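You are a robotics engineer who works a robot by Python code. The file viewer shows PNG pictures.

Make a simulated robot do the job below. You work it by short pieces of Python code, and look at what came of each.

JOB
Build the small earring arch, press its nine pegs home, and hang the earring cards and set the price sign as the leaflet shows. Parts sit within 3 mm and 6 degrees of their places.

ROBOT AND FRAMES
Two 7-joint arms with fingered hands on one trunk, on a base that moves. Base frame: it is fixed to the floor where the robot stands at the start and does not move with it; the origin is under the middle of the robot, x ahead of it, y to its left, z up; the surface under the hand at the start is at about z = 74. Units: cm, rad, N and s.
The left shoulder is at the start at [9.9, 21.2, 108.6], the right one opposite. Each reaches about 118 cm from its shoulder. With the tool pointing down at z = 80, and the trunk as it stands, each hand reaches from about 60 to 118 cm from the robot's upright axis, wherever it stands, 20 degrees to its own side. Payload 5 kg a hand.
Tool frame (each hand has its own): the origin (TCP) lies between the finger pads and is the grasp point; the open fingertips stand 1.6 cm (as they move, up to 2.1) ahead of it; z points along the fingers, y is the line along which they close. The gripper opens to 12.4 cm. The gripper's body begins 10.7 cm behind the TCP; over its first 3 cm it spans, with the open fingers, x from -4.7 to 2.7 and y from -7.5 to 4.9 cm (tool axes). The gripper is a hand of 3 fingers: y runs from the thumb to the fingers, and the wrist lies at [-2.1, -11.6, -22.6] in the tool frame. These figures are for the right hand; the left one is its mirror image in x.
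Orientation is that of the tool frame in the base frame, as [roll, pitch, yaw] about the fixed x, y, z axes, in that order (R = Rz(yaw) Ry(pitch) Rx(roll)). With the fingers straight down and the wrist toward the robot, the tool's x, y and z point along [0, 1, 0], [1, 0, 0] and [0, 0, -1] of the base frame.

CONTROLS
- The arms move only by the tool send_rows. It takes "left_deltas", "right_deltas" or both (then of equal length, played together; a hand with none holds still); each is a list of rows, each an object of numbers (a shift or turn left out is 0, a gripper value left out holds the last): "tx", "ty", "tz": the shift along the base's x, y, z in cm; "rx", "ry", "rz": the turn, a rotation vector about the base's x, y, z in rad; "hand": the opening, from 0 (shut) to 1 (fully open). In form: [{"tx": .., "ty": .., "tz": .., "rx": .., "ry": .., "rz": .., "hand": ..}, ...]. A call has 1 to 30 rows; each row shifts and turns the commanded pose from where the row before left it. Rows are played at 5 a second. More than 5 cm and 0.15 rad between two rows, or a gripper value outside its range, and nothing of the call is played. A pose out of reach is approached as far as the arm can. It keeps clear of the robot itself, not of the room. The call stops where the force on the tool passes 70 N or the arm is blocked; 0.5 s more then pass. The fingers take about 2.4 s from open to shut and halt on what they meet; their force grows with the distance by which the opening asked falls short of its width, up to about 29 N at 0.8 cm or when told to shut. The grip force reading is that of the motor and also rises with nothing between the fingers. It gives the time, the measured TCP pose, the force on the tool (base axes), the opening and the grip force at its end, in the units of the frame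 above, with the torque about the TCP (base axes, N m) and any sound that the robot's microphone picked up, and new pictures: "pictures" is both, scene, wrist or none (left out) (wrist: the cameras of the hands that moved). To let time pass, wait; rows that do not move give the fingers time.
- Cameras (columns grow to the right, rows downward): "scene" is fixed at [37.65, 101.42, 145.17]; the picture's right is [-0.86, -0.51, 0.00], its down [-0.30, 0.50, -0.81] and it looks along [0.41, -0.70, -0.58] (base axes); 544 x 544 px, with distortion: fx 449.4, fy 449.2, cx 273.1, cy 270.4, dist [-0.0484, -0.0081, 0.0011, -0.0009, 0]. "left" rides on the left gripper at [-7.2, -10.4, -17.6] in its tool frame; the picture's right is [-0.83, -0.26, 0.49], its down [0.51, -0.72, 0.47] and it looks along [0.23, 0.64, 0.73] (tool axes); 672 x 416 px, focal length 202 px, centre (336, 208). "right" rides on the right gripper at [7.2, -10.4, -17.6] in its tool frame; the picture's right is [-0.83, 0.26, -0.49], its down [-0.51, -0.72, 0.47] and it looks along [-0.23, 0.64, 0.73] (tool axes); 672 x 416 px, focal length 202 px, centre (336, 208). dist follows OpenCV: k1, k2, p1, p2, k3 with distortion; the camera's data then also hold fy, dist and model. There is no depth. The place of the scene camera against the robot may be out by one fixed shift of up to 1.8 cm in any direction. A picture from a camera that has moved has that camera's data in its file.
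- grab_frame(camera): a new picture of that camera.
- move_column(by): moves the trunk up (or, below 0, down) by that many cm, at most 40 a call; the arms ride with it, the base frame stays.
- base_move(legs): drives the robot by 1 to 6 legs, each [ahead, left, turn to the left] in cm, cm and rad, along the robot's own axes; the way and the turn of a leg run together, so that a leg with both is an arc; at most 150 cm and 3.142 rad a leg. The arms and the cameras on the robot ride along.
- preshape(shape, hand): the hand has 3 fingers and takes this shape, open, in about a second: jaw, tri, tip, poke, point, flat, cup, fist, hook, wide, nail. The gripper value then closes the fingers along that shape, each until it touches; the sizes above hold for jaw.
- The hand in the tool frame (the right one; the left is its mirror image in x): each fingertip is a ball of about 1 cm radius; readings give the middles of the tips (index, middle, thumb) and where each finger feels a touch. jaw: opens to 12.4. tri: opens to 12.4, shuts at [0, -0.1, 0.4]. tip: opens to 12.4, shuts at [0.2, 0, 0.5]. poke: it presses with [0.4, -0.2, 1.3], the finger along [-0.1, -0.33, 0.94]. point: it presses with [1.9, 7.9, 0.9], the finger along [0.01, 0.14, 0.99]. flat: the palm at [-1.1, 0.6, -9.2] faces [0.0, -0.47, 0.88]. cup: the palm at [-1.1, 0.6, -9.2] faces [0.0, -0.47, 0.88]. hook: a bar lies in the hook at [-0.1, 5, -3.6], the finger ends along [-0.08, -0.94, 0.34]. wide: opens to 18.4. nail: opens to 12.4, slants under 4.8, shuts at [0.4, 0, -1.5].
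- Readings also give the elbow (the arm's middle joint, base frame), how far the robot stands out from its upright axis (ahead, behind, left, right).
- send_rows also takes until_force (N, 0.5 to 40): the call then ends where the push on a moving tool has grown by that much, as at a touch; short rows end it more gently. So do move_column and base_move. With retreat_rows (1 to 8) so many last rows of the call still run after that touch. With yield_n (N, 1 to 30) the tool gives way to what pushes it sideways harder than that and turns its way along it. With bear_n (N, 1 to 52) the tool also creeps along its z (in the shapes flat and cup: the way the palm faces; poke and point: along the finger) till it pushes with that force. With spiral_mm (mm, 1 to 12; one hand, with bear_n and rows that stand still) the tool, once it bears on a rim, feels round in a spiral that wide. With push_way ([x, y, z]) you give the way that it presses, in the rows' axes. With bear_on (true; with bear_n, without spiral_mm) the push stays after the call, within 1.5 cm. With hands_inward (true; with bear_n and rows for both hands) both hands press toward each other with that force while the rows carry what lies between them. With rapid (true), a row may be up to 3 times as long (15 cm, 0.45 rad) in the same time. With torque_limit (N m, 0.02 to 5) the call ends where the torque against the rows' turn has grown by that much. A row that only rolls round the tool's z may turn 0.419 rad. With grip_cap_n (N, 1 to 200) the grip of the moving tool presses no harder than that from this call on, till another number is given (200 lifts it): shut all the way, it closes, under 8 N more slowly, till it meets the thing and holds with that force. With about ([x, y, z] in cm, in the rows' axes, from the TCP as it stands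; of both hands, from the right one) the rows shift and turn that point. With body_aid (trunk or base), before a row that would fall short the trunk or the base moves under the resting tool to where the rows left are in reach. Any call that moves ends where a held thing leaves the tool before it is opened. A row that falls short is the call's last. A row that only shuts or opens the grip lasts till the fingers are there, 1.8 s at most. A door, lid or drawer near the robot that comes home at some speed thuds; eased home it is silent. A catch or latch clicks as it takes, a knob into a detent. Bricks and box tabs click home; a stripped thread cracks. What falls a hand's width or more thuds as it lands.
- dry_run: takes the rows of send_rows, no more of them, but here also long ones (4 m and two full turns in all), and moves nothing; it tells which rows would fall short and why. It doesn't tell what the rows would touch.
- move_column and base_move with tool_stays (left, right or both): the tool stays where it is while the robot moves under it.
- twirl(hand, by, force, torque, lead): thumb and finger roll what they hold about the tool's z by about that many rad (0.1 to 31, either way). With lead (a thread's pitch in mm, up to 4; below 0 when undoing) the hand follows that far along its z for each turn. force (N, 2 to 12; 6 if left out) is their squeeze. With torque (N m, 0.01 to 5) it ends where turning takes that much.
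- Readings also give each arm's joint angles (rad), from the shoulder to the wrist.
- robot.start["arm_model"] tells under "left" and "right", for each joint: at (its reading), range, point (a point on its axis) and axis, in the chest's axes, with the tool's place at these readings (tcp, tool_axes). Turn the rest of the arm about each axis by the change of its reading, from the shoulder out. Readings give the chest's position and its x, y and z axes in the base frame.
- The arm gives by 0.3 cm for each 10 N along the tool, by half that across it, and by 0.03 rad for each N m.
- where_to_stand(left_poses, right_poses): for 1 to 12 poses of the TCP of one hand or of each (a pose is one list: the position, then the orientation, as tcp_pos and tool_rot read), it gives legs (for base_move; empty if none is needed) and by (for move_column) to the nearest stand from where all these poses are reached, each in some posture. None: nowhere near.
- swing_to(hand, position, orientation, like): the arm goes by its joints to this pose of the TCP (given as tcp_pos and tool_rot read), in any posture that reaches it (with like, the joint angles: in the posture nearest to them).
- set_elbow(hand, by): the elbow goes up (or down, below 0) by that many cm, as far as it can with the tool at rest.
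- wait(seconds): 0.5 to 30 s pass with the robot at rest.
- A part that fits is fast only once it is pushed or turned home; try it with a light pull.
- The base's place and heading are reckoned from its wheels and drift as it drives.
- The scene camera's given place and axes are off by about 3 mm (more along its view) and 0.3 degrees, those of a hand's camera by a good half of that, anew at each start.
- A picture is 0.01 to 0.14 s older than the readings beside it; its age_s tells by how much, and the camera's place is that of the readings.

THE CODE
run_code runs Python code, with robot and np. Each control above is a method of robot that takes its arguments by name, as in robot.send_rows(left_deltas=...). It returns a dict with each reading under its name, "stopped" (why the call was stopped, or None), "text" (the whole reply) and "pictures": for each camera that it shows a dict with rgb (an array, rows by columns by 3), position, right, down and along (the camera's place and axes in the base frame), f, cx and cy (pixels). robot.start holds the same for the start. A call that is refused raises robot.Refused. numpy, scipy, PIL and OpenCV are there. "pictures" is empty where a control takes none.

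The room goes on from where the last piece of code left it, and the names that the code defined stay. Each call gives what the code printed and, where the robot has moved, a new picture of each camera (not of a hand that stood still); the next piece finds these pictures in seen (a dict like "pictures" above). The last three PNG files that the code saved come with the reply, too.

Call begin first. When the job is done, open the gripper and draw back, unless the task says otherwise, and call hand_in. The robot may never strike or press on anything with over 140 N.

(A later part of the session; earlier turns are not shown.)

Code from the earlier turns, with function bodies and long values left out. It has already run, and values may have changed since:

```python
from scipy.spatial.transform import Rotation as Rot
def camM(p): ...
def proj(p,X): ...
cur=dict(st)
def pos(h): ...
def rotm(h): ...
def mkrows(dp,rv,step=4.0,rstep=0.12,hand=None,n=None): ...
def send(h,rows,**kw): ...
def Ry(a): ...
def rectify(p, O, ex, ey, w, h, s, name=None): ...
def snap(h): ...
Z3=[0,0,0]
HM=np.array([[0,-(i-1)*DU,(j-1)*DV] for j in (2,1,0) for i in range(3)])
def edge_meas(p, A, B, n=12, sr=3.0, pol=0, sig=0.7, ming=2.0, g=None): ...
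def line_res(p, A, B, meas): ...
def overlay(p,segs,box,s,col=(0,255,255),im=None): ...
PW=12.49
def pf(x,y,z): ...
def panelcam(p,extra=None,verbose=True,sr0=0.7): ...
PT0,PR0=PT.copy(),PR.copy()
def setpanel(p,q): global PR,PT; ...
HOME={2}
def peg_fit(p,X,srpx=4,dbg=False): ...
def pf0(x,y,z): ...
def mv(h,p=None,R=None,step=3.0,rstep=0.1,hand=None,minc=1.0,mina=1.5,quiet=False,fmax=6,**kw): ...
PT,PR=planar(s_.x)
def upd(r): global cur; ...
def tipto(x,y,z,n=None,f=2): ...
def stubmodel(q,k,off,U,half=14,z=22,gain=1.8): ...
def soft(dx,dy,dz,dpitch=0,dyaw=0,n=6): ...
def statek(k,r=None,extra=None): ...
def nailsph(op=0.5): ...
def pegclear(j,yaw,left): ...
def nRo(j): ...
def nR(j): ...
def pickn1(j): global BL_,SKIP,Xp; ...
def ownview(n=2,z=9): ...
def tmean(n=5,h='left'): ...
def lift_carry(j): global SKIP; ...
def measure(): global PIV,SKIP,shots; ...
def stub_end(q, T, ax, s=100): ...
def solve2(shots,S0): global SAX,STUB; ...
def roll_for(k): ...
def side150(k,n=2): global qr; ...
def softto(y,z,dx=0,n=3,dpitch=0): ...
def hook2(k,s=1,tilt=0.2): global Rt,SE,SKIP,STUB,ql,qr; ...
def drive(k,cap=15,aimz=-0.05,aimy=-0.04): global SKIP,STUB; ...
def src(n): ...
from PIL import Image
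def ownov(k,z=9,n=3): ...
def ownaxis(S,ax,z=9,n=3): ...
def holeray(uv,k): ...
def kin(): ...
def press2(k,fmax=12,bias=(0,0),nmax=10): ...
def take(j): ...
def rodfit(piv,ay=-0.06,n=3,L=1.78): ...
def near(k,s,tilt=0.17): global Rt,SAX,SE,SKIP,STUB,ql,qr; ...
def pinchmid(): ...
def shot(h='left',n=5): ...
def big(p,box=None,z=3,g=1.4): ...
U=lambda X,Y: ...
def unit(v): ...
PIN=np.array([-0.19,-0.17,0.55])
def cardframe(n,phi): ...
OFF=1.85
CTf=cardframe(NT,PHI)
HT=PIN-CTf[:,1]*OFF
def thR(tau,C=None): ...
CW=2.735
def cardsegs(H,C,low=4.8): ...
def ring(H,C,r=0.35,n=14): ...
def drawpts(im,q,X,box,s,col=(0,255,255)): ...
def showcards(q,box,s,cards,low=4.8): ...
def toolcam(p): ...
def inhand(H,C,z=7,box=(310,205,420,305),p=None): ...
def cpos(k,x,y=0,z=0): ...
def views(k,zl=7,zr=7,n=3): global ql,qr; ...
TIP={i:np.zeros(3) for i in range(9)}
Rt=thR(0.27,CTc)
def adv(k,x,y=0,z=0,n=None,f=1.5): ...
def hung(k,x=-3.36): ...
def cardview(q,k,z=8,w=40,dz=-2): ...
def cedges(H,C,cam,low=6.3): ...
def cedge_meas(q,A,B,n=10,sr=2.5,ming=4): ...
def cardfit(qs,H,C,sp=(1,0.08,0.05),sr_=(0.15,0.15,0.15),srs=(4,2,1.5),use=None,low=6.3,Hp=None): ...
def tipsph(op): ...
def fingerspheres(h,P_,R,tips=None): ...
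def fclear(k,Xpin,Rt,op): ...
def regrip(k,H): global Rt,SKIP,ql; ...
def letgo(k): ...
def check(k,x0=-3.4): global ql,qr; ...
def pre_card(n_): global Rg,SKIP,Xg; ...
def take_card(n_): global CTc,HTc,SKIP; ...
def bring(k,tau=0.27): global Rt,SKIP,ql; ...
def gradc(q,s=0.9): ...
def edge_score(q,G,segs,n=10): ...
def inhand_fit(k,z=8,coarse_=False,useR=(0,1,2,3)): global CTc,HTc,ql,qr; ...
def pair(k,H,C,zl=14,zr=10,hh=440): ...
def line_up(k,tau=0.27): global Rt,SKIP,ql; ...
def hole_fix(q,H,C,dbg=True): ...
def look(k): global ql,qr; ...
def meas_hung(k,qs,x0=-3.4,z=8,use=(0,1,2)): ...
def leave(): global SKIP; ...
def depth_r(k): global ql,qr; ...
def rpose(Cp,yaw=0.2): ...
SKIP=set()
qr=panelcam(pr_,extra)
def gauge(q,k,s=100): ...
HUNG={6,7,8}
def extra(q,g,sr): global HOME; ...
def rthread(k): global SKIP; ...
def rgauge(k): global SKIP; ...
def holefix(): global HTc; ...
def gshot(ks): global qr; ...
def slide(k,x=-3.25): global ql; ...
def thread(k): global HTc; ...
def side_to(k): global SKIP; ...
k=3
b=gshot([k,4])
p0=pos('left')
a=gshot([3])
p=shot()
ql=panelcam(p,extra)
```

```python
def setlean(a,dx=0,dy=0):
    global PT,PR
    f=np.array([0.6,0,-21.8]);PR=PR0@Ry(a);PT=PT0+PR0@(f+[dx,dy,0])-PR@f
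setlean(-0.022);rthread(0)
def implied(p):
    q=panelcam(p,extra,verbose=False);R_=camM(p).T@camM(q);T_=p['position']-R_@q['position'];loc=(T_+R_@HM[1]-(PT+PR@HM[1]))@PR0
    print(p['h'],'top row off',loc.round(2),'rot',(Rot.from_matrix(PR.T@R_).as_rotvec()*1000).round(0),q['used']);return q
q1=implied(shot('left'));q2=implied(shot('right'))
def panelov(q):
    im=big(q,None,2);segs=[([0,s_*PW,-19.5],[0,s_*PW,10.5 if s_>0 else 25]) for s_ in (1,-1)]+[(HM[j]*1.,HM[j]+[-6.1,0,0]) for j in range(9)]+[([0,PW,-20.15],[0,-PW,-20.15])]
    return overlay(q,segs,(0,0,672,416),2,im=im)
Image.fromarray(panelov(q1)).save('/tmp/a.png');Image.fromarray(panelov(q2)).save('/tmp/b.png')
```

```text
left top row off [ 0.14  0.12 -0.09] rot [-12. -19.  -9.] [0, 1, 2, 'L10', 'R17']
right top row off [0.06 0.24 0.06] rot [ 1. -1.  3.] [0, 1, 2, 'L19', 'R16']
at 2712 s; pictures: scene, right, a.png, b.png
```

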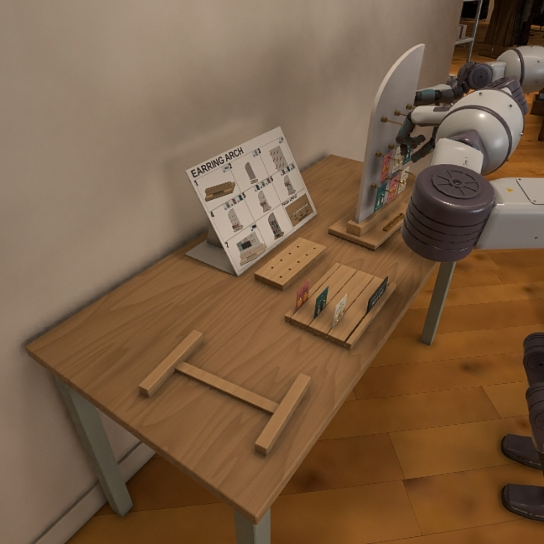

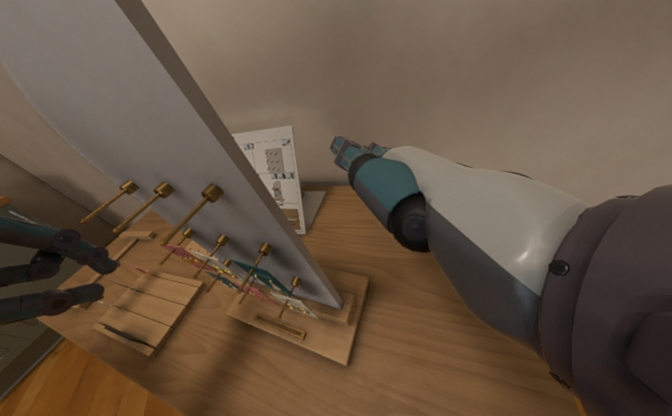

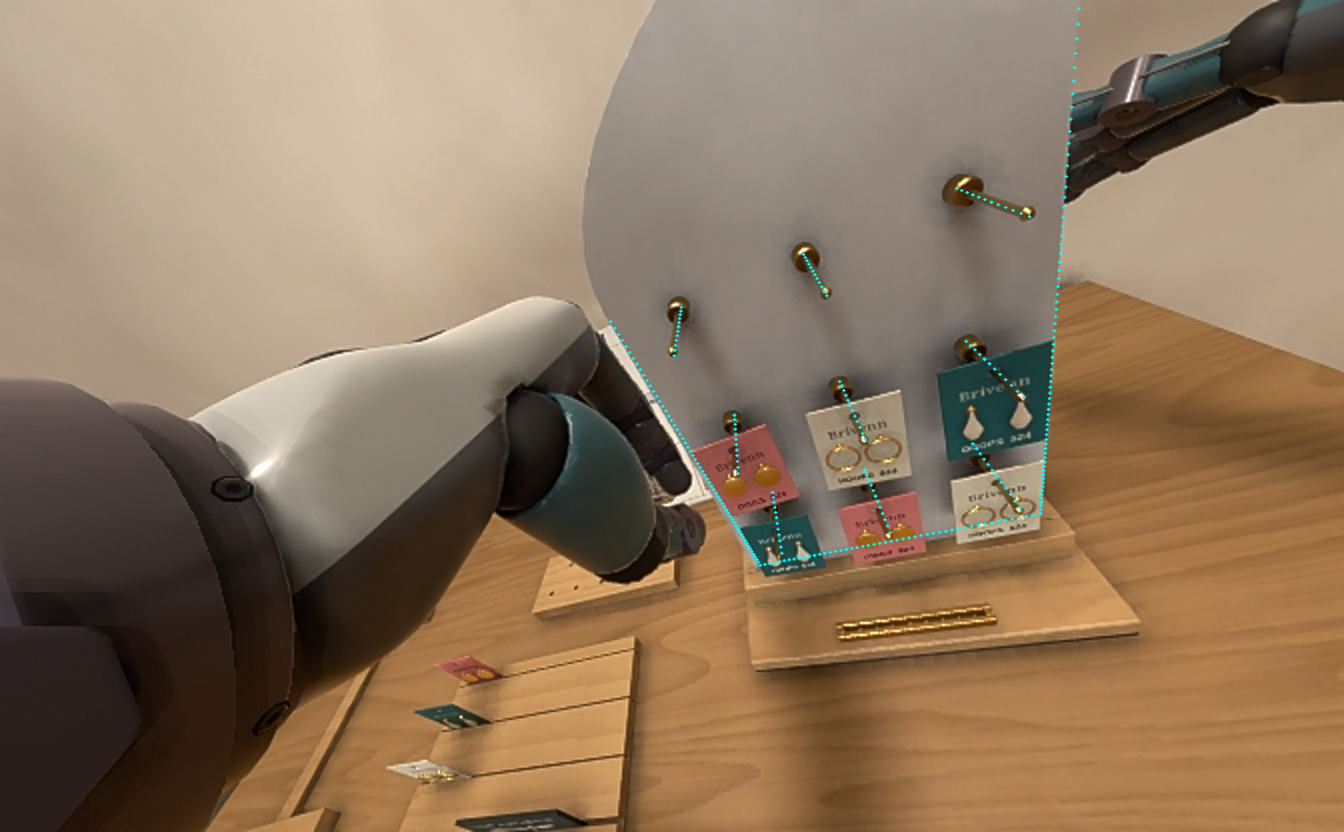

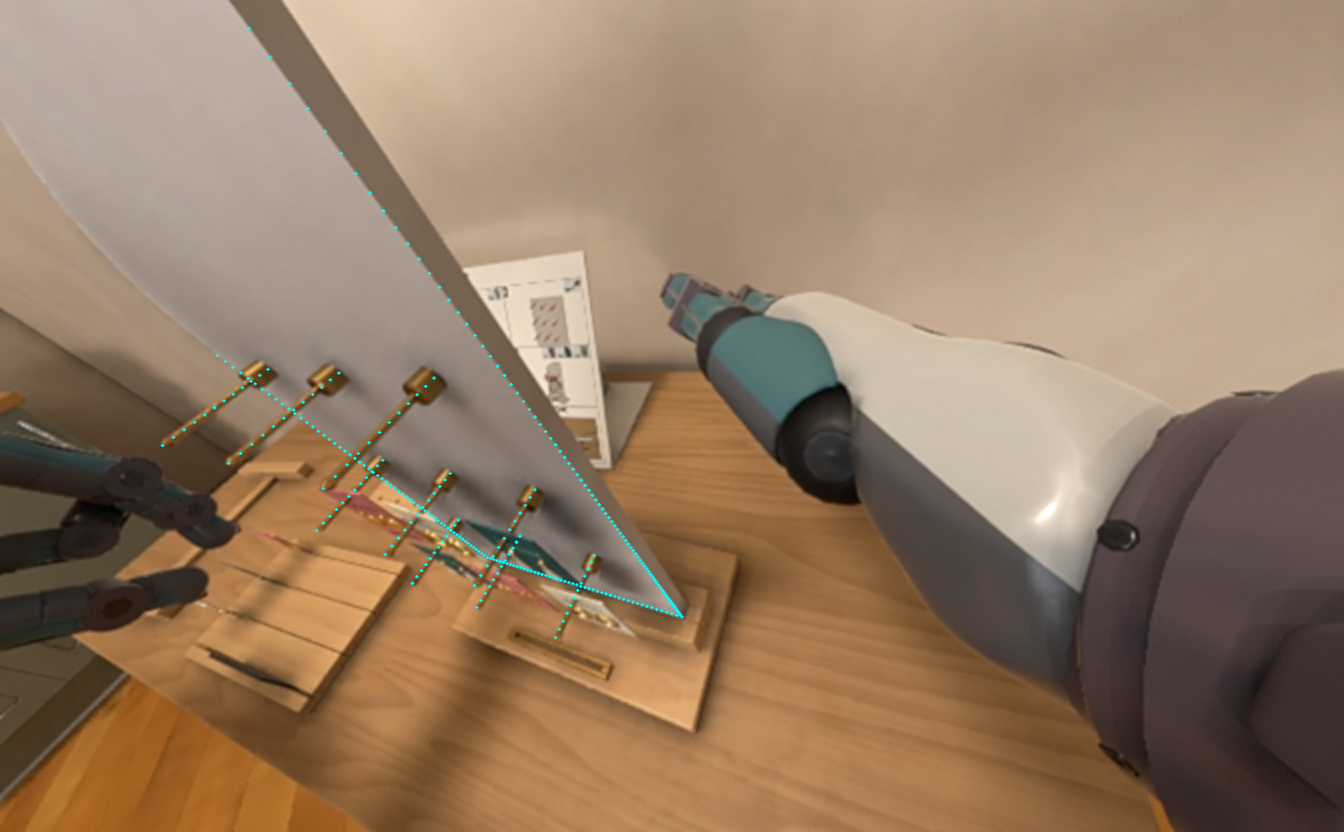

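```python
ARC=[]
def hidden(q,X):
    c=q['position'];s_=(-3.4-X[0])/(c[0]-X[0]) if c[0]<-3.6 else None
    if s_ is None: return False
    Y=X+(c-X)*s_
    return any(abs(Y[1]-HM[j][1])<CW+0.6 and -7.3<Y[2]-HM[j][2]<1.7 for j in HUNG|{k})
def extra(q,g,sr):
    fs=[];used=[]
    for j in sorted(HOME-HUNG):
        X=HM[j].astype(float);pxcm=np.linalg.norm(proj(q,X+[0,0.1,0])-proj(q,X))*10
        uv=peg_fit(q,X,srpx=int(np.clip(sr*pxcm+2,3,9)))
        if uv is not None: fs.append(lambda c,X=X,uv=uv:(proj(c,X+[-1.0,0,0])[0]-uv)/0.2);used.append(j)
    cy=q['position'][1];segs=[]
    for sg,ztop in ((1,10.5),(-1,25)):
        x=0 if sg*cy<PW else 1.2;segs.append((np.array([x,sg*PW,-19.5]),np.array([x,sg*PW,ztop]),24,'LR'[sg<0]))
    if q['h']=='left': segs+=[(a,b,1,'A') for a,b in ARC]
    cnt={}
    for A,B,n_,nm in segs:
        m=[x for x in edge_meas(q,A,B,n=n_,sr=4 if sr>0.5 else 1.5,g=g,ming=2.5) if not hidden(q,A+(B-A)*x[0])]
        if len(m)>=min(4,n_): fs.append(lambda c,A=A,B=B,m=m:np.clip(line_res(c,A,B,m),-9,9)/0.5);cnt[nm]=cnt.get(nm,0)+len(m)
    q['used']=used+[a+str(b) for a,b in cnt.items()];extra.used=q['used'];return fs
p1=shot('left',6);q1=implied(p1);q2=implied(shot('right'))
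Image.fromarray(np.clip(rectify(q1,[0,14,28],[0,-1,0],[0,0,-1],28,22,30)*1.5,0,255).astype(np.uint8)).save('/tmp/a.png');print(PW)
```

```text
left top row off [-0.03  0.16 -0.05] rot [-1.  0.  1.] [0, 1, 2, 'R8']
right top row off [0.06 0.22 0.08] rot [ 2. -4.  2.] [0, 1, 2, 'L14', 'R16']
12.49
at 2713 s; pictures: scene, a.png
```

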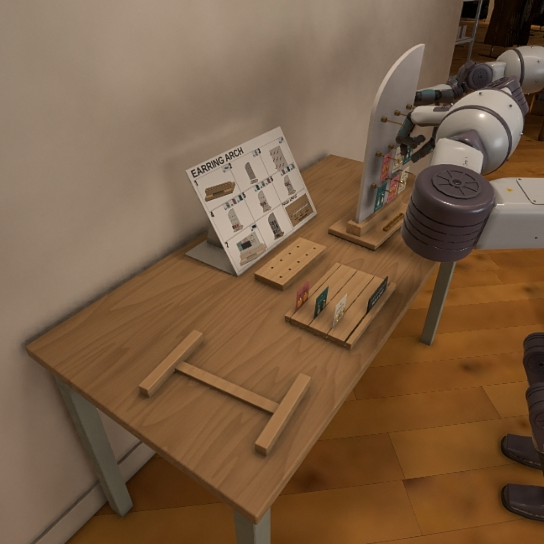

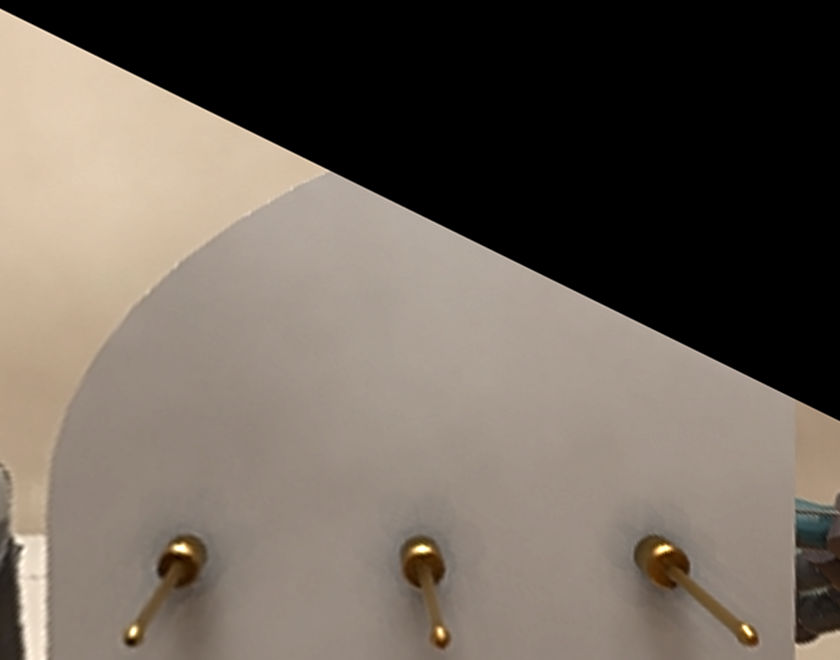

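```python
ell=lambda a:np.array([0,-PW+2*PW*np.cos(a),10.77+14.57*np.sin(a)])
ARC=[(ell(a-0.01),ell(a+0.01)) for a in np.linspace(0.08,1.5,16)]
setlean(-0.023,0,0.18);q1=implied(p1)
def setpanel(p,q):
    # translation only: the orientation is known from the slot's stop
    global PT
    R_=camM(p).T@camM(q);T_=p['position']-R_@q['position'];X=HM[k].astype(float);PT=T_+R_@X-PR@X
k=0
leave();q=pre_card('W0');take_card('W0');a=bring(k);Image.fromarray(a).save('/tmp/a.png');print(cur['left_elbow'],cur['left_fingertips']);Image.fromarray(inhand_fit(k,coarse_=True)).save('/tmp/c.png')
```

```text
left top row off [-0.08  0.01 -0.01] rot [-0. -2.  2.] [0, 1, 2, 'R8', 'A9']
servo err [ 0.103  0.012 -0.061] [-1.415 -0.769 -0.144] 2
servo err [-0.046 -0.015 -0.009] [-1.046 -0.23   0.288] 1
HTc [-1.995 -0.564  0.777] [[-0.17, -0.06, 0.46], None, [-0.26, -0.19, 0.3]] [1.0, 1.2, 0.5]
hole [-9.3  -0.05 -0.02] [0, 1, 2, 'R9', 'A11'] [0, 1, 2, 'L14', 'R15']
[45.97, 34.16, 116.98] [[-0.39, 0.68, 0.62], [1.36, -0.25, -7.17], [0.03, -0.96, 0.27]]
coarse [ 0.    0.09 -0.02]
in hand: hole [-9.29 -0.08 -0.2 ] HTc [-2.02 -0.63  0.92] n [-0.2   0.97  0.15] moved [-0.02 -0.05 -0.16  0.02 -0.    0.01] (59, 50) pin off 0.07 panel [-0.45  0.03  0.13]
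at 2742 s; pictures: scene, left, a.png, c.png
```

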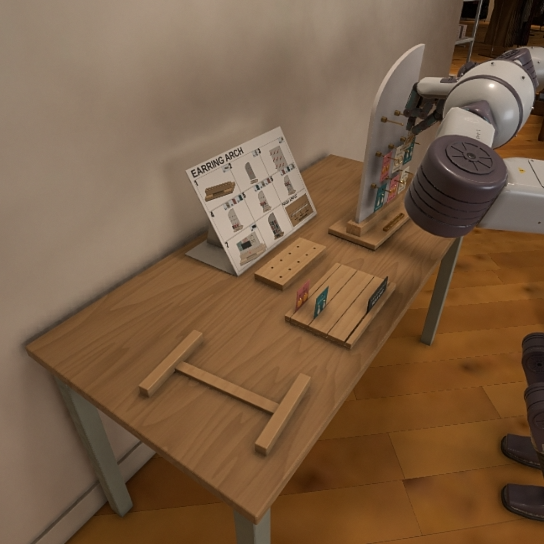

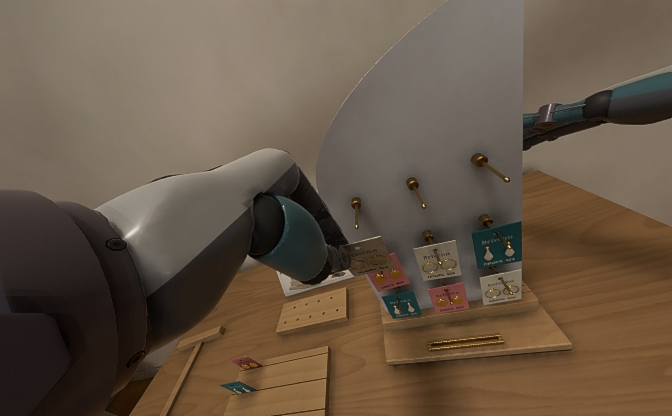

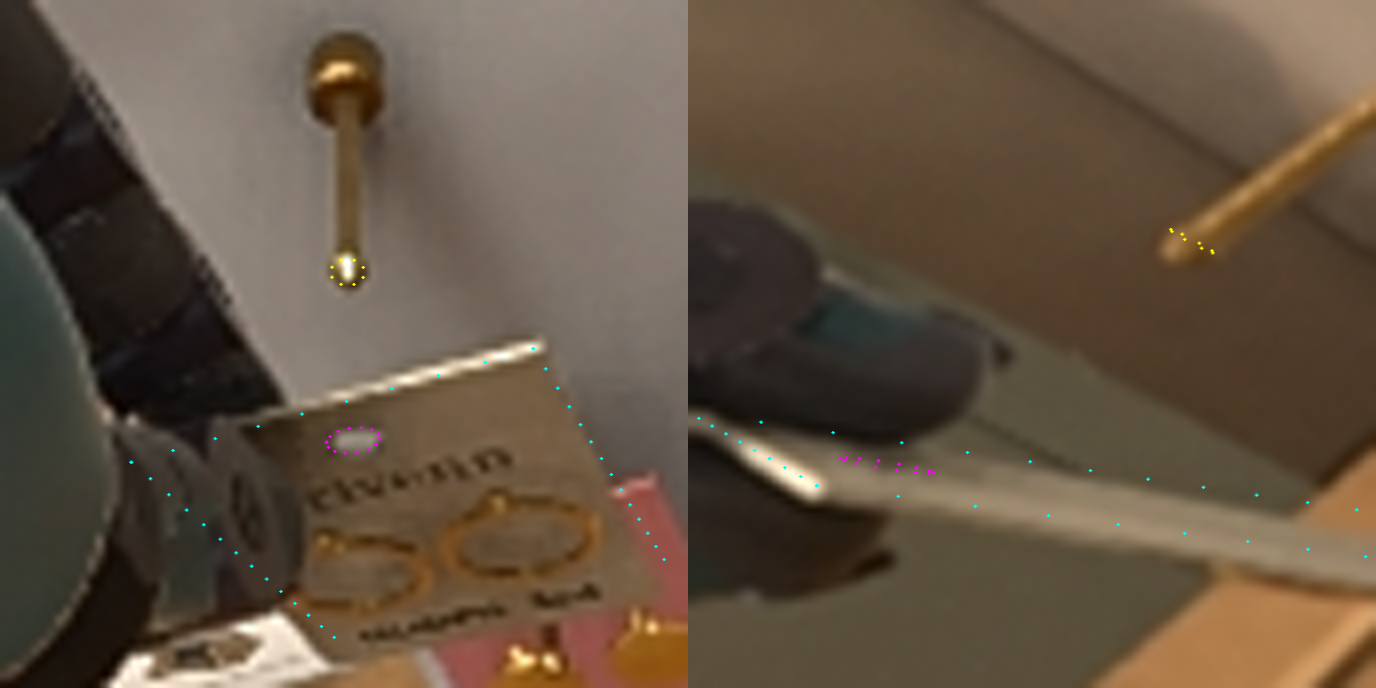

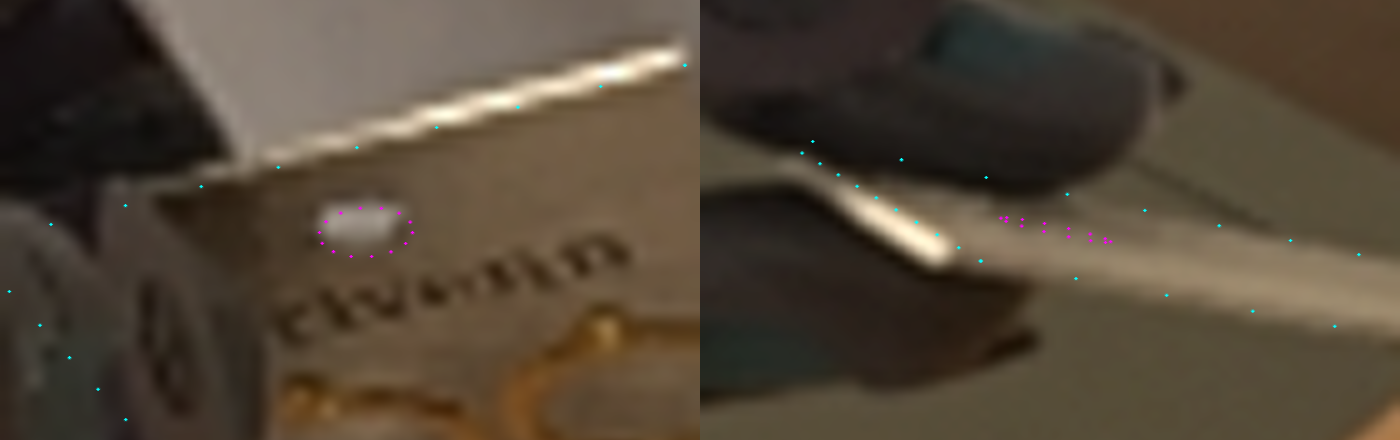

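```python
TIP[0]=np.array([0,0.0,0.04]);Image.fromarray(thread(k)).save('/tmp/a.png')
```

```text
hole off [-0.01  0.18] contrast 62.0
HTc [-2.05 -0.61  0.75] [-9.33 -0.09 -0.03]
servo err [ 0.057 -0.054 -0.024] [-3.8 -3.1 -0.6] 1 sd [0.061 0.029 0.049]
in hand: hole [-6.66  0.06 -0.14] HTc [-2.02 -0.6   0.97] n [-0.19  0.97  0.16] moved [ 0.09  0.01 -0.21  0.01  0.01  0.01] (55, 39) pin off 0.05 panel [-0.45  0.13  0.17]
hole off [0.05 0.1 ] contrast 44.0
HTc [-1.98 -0.58  0.87] [-6.69  0.11 -0.04]
hole [-6.49 -0.04  0.02] panel [-0.46  0.04  0.08] F [-0.2, -0.1, 0.0]
hole [-5.51 -0.02  0.07] panel [-0.48  0.14  0.03] F [0.6, -0.7, 0.1]
at 2749 s; pictures: scene, left, a.png
```

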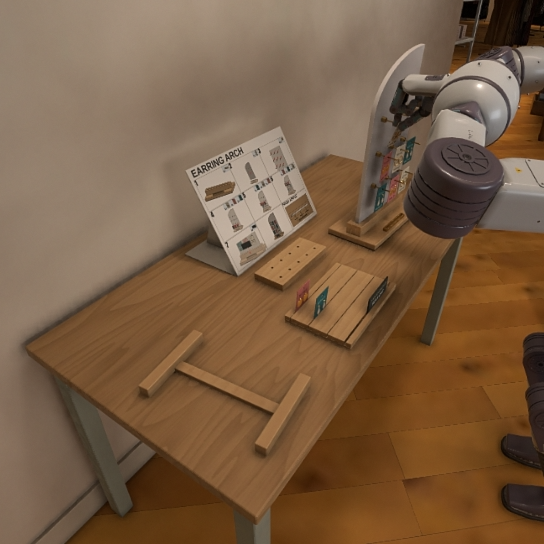

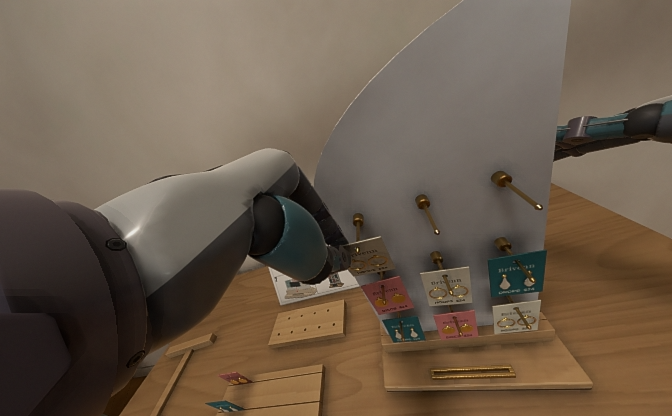

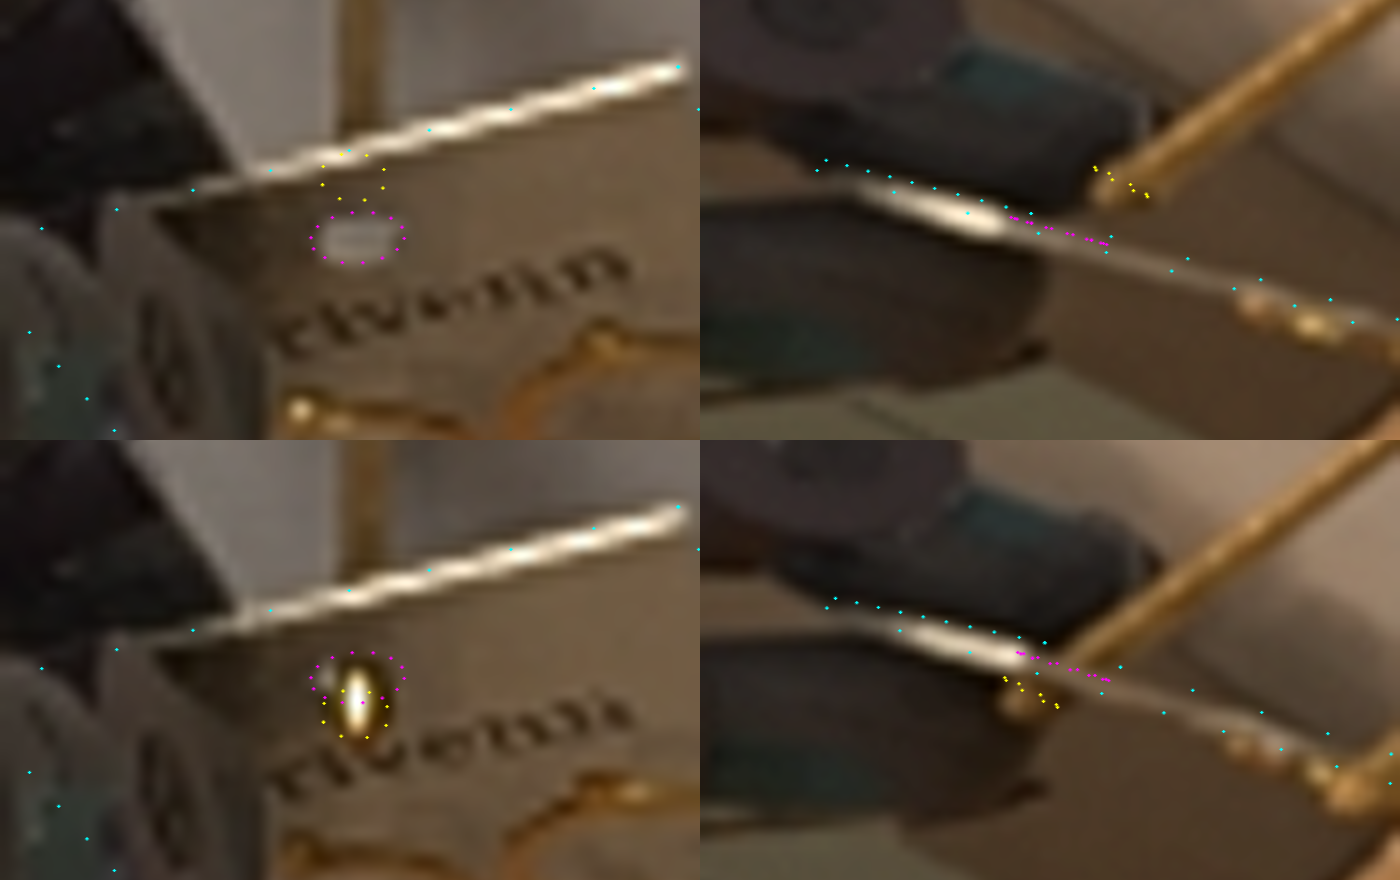

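```python
def rgauge(k):
    global SKIP
    S_=SKIP;SKIP=set();z=HM[k][2]+8;mv('right',*rpose((-3.5-0.023*(HM[k][2]+21.8),-24.5,z),0.2),quiet=True);SKIP=S_
Image.fromarray(slide(k,-3.33)).save('/tmp/a.png');tmean(2)
```

```text
left says [-3.36  0.02 -0.05] [1, 2, 'R10', 'A8']
2756 [[-0.15, 0.01, 0.48], [-0.22, -0.09, 0.48]] 2 0.0 6.6 [-0.39, 0.68, 0.62] [0.03, -0.96, 0.27]
at 2756 s; pictures: scene, right, left, a.png
```

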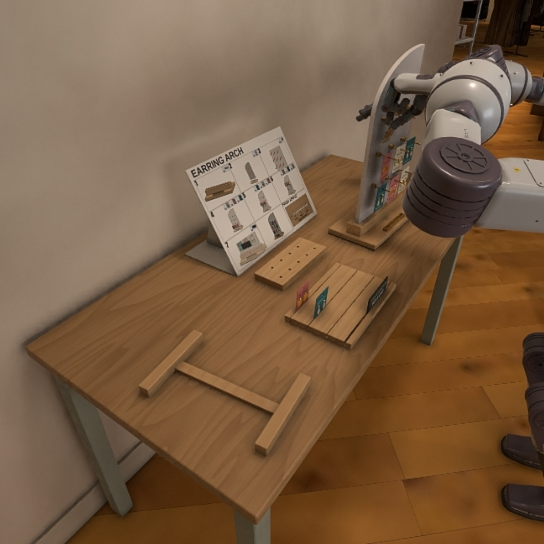

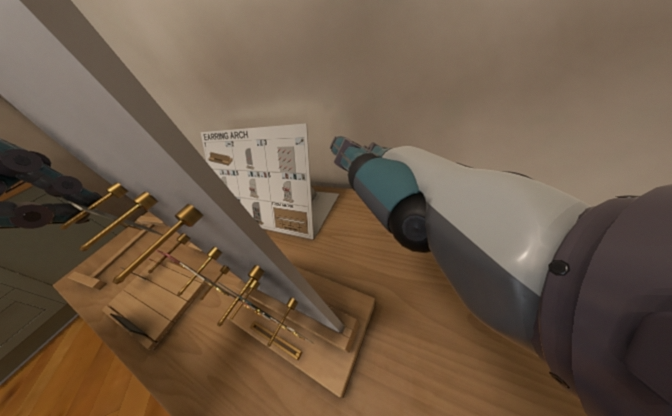

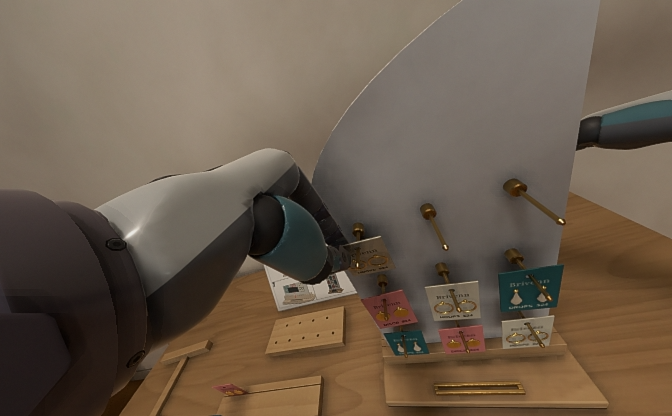

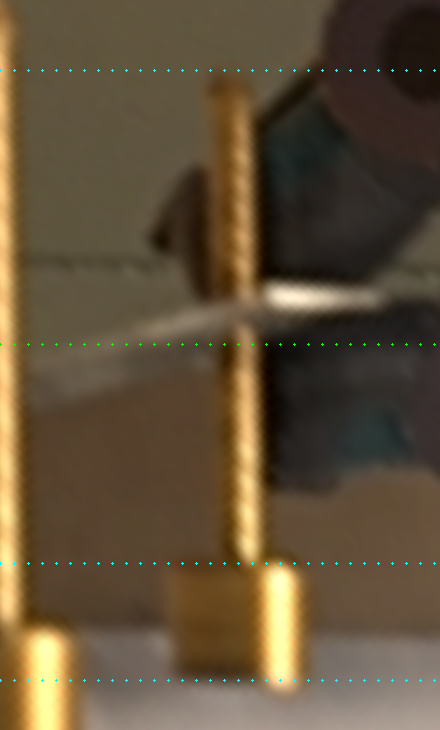

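```python
p0=pos('left');r=send('left',mkrows(PR@np.array([0.22,0,0.02]),Z3,n=3)+[{},{}]);print((pos('left')-p0)@PR);a=gshot([k])
letgo(k);HUNG.add(k);r=upd(robot.wait(seconds=2));Image.fromarray(np.hstack([a,gshot([k])])).save('/tmp/b.png')
```

```text
[ 0.176  0.018 -0.134]
at 2770 s; pictures: scene, left, b.png
```

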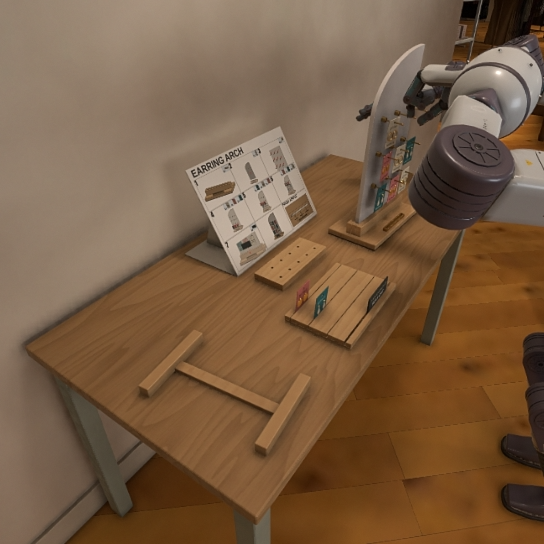

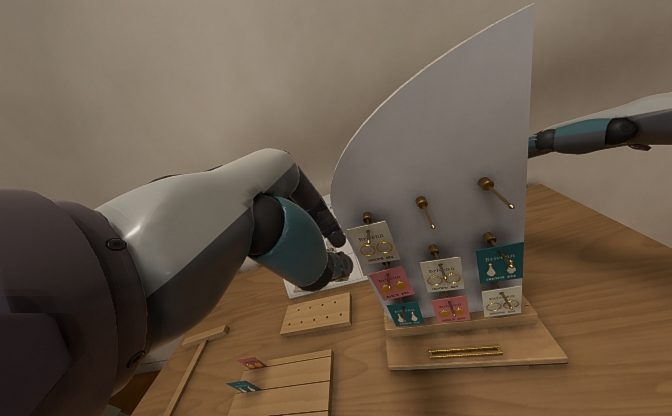

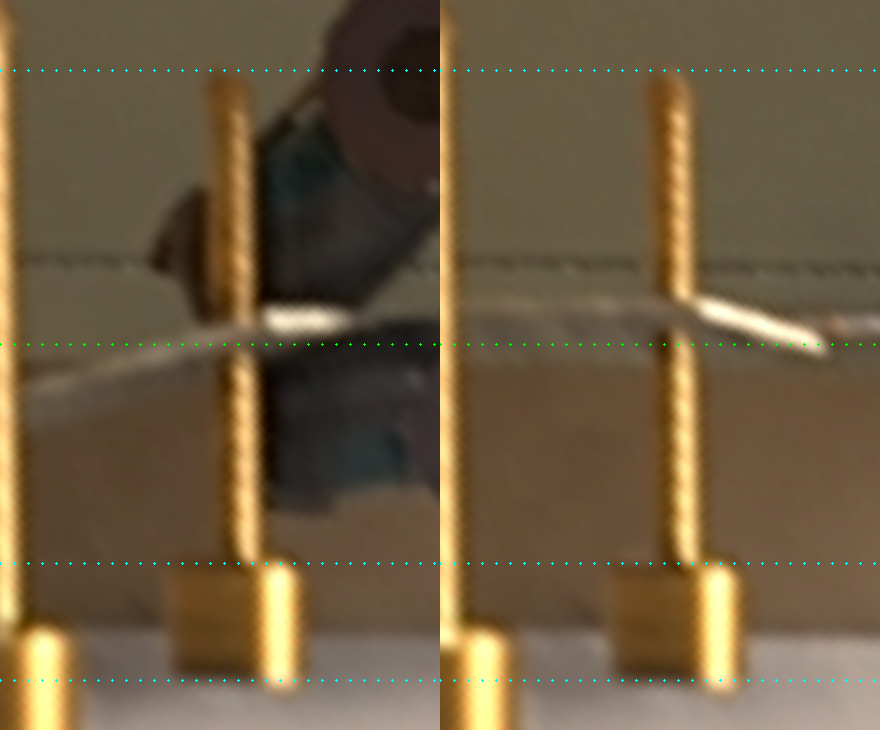

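```python
p=snap('left');setpanel(p,panelcam(p,extra,verbose=False))
regrip(k,HM[k]+[-3.5,0.0,-0.14]);HTc,CTc=HT.copy(),CTf.copy();tmean(2);a=gshot([k])
Image.fromarray(a).save('/tmp/a.png')
```

```text
servo err [ 0.028  0.059 -0.018] [ 4.9 -0.2 -0.4] 1 sd [0.066 0.029 0.05 ]
servo err [ 0.087  0.026 -0.074] [ 4.8 -0.8 -5. ] 2 sd [0.079 0.03  0.064]
[[-0.21, 0.16, 0.54], None, [-0.18, -0.07, 0.62]]
2782 [[-0.21, 0.11, 0.51], [-0.24, -0.04, 0.49]] 2 0.0 4.1 [-0.42, 0.84, 0.63] [-0.01, -0.9, 0.4]
at 2782 s; pictures: scene, left, a.png
```

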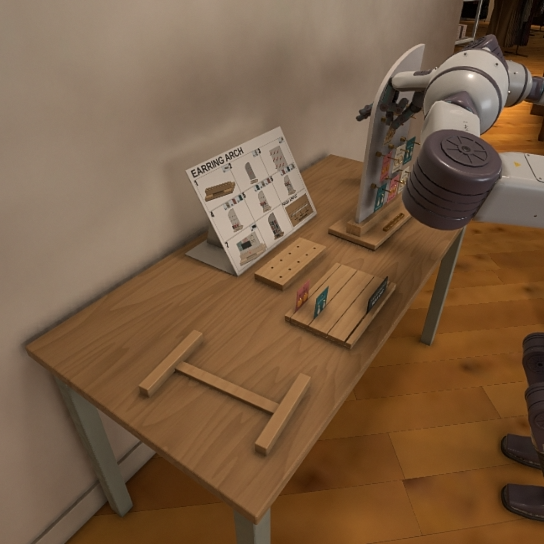

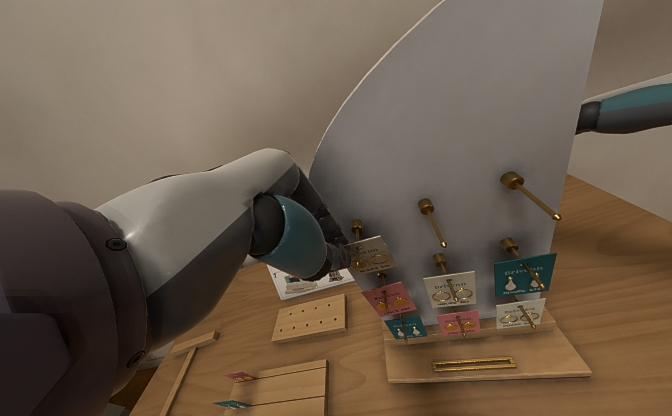

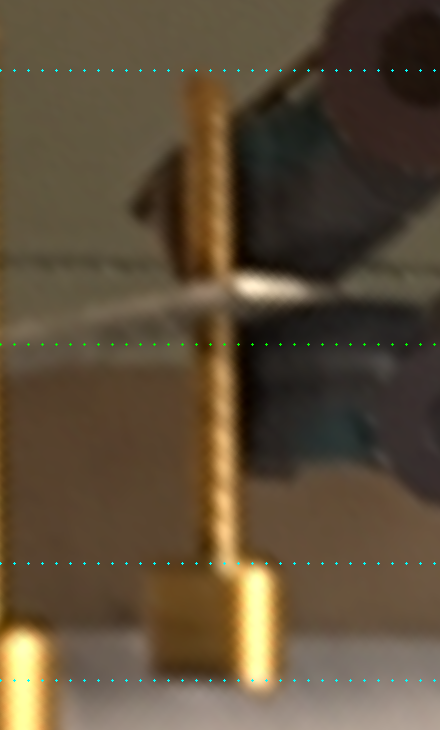

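```python
p0=pos('left')+rotm('left')@HTc;r=send('left',mkrows(PR@np.array([0.4,0,0.0]),np.array([0,0,0.05]),n=6)+[{},{}],about=(rotm('left')@HTc).tolist());print((pos('left')+rotm('left')@HTc-p0)@PR);a=gshot([k])
Image.fromarray(a).save('/tmp/a.png')
```

```text
[ 0.56  -0.004  0.091]
at 2785 s; pictures: scene, left, a.png
```

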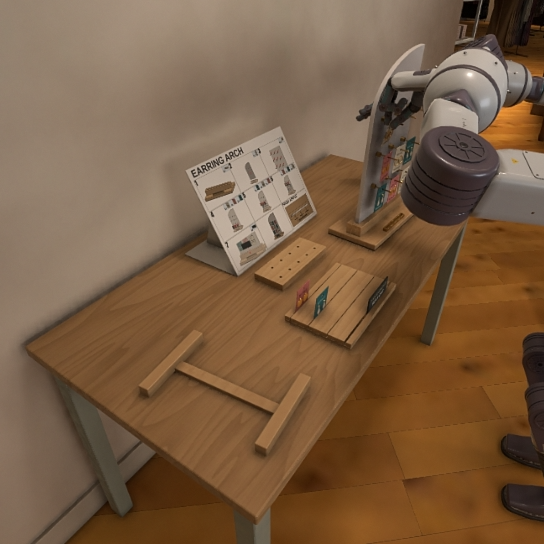

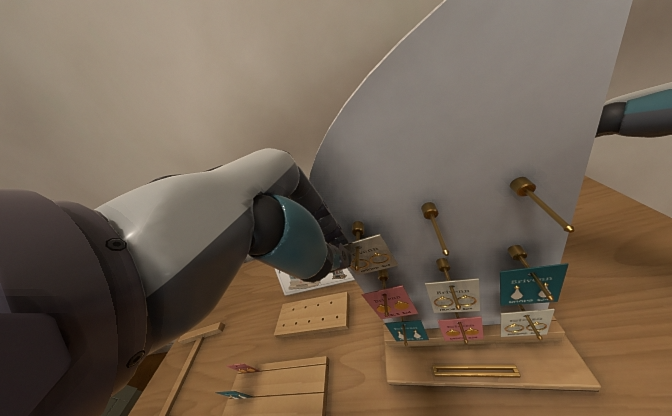

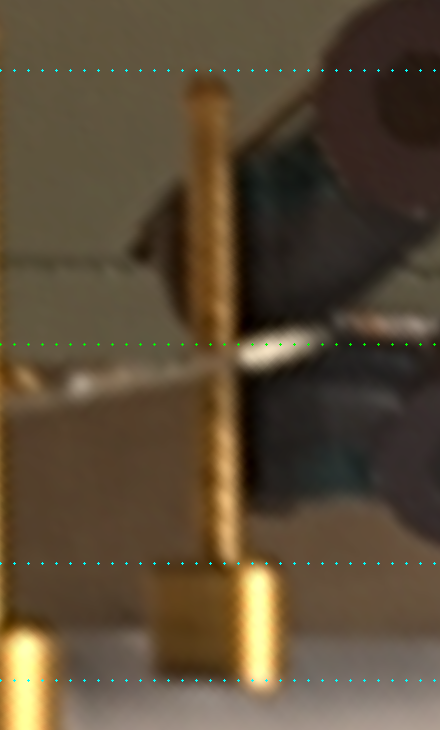

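```python
letgo(k);r=upd(robot.wait(seconds=2));Image.fromarray(gshot([k])).save('/tmp/b.png')
```

```text
at 2796 s; pictures: scene, left, b.png
```

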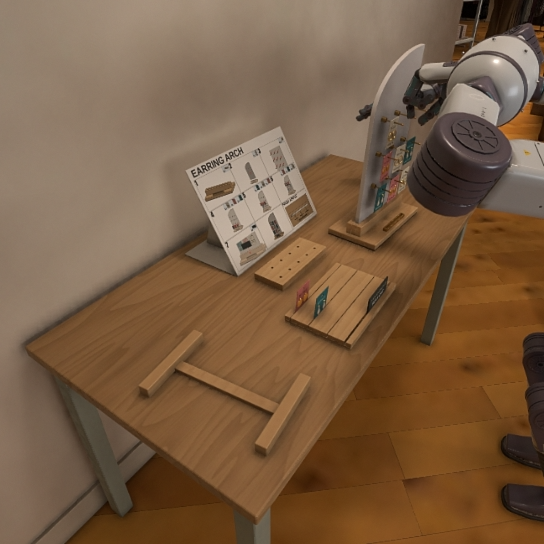

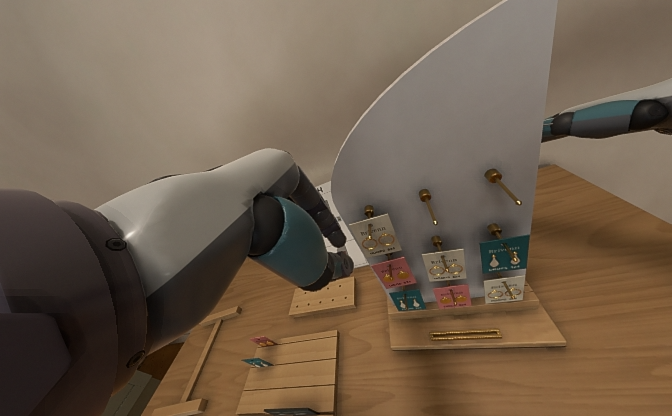

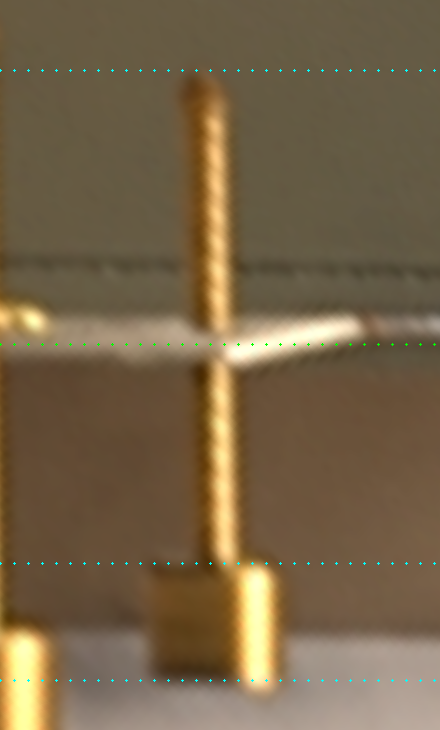

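```python
def leave():
    global SKIP
    SKIP={'peg%d'%i for i in range(9)};c=(pos('left')-PT0)@PR0
    mv('left',pf0(-11.3,min(22,c[1]+8),c[2]),PR0@thR(0.3,CTf),step=2.5,quiet=True)
    mv('left',pf0(-11,22,max(c[2],-5)),PR0@thR(0.3,CTf),step=3,quiet=True);SKIP=set()
def bring(k,tau=0.27):
    global SKIP,Rt,ql
    SKIP=set();Rt=thR(0.36,CTc);z=HM[k][2]
    mv('left',pf0(-11.3,22,max(z,-5)),PR0@Rt,step=2.5,rstep=0.06,quiet=True)
    SKIP={'peg%d'%i for i in range(9)}
    mv('left',pf(*(HM[k]+[-9.8,0,0]-Rt@HTc)),PR0@Rt,step=2,quiet=True)
    a=views(k,8,8);Rt=thR(tau,CTc)
    return a
k=1;rthread(k)
leave();q=pre_card('G0');take_card('G0');a=bring(k);Image.fromarray(a).save('/tmp/a.png');print(cur['left_elbow'],cur['left_fingertips']);Image.fromarray(inhand_fit(k,coarse_=True)).save('/tmp/c.png')
```

```text
servo err [-0.008 -0.008 -0.035] [-1.597 -0.361 -0.889] 1
servo err [0.016 0.041 0.004] [-1.735  0.255 -0.993] 1
HTc [-1.955 -0.53   0.681] [[-0.22, 0.12, 0.34], None, [-0.21, -0.07, 0.29]] [-0.4, -1.0, -0.1]
hole [-9.67  0.01  0.01] [1, 2, 'R19', 'A9'] [1, 2, 'R15']
[50.24, 25.66, 115.9] [[-0.45, 0.83, 0.48], [1.27, -0.24, -7.06], [-0.15, -0.94, 0.31]]
coarse [0.   0.06 0.01]
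in hand: hole [-9.78 -0.06  0.3 ] HTc [-2.07 -0.52  0.4 ] n [-0.16  0.98  0.1 ] moved [-0.25 -0.08  0.22  0.03 -0.02  0.02] (66, 58) pin off 0.22 panel [-0.4   0.05  0.08]
at 2825 s; pictures: scene, right, left, a.png, c.png
```

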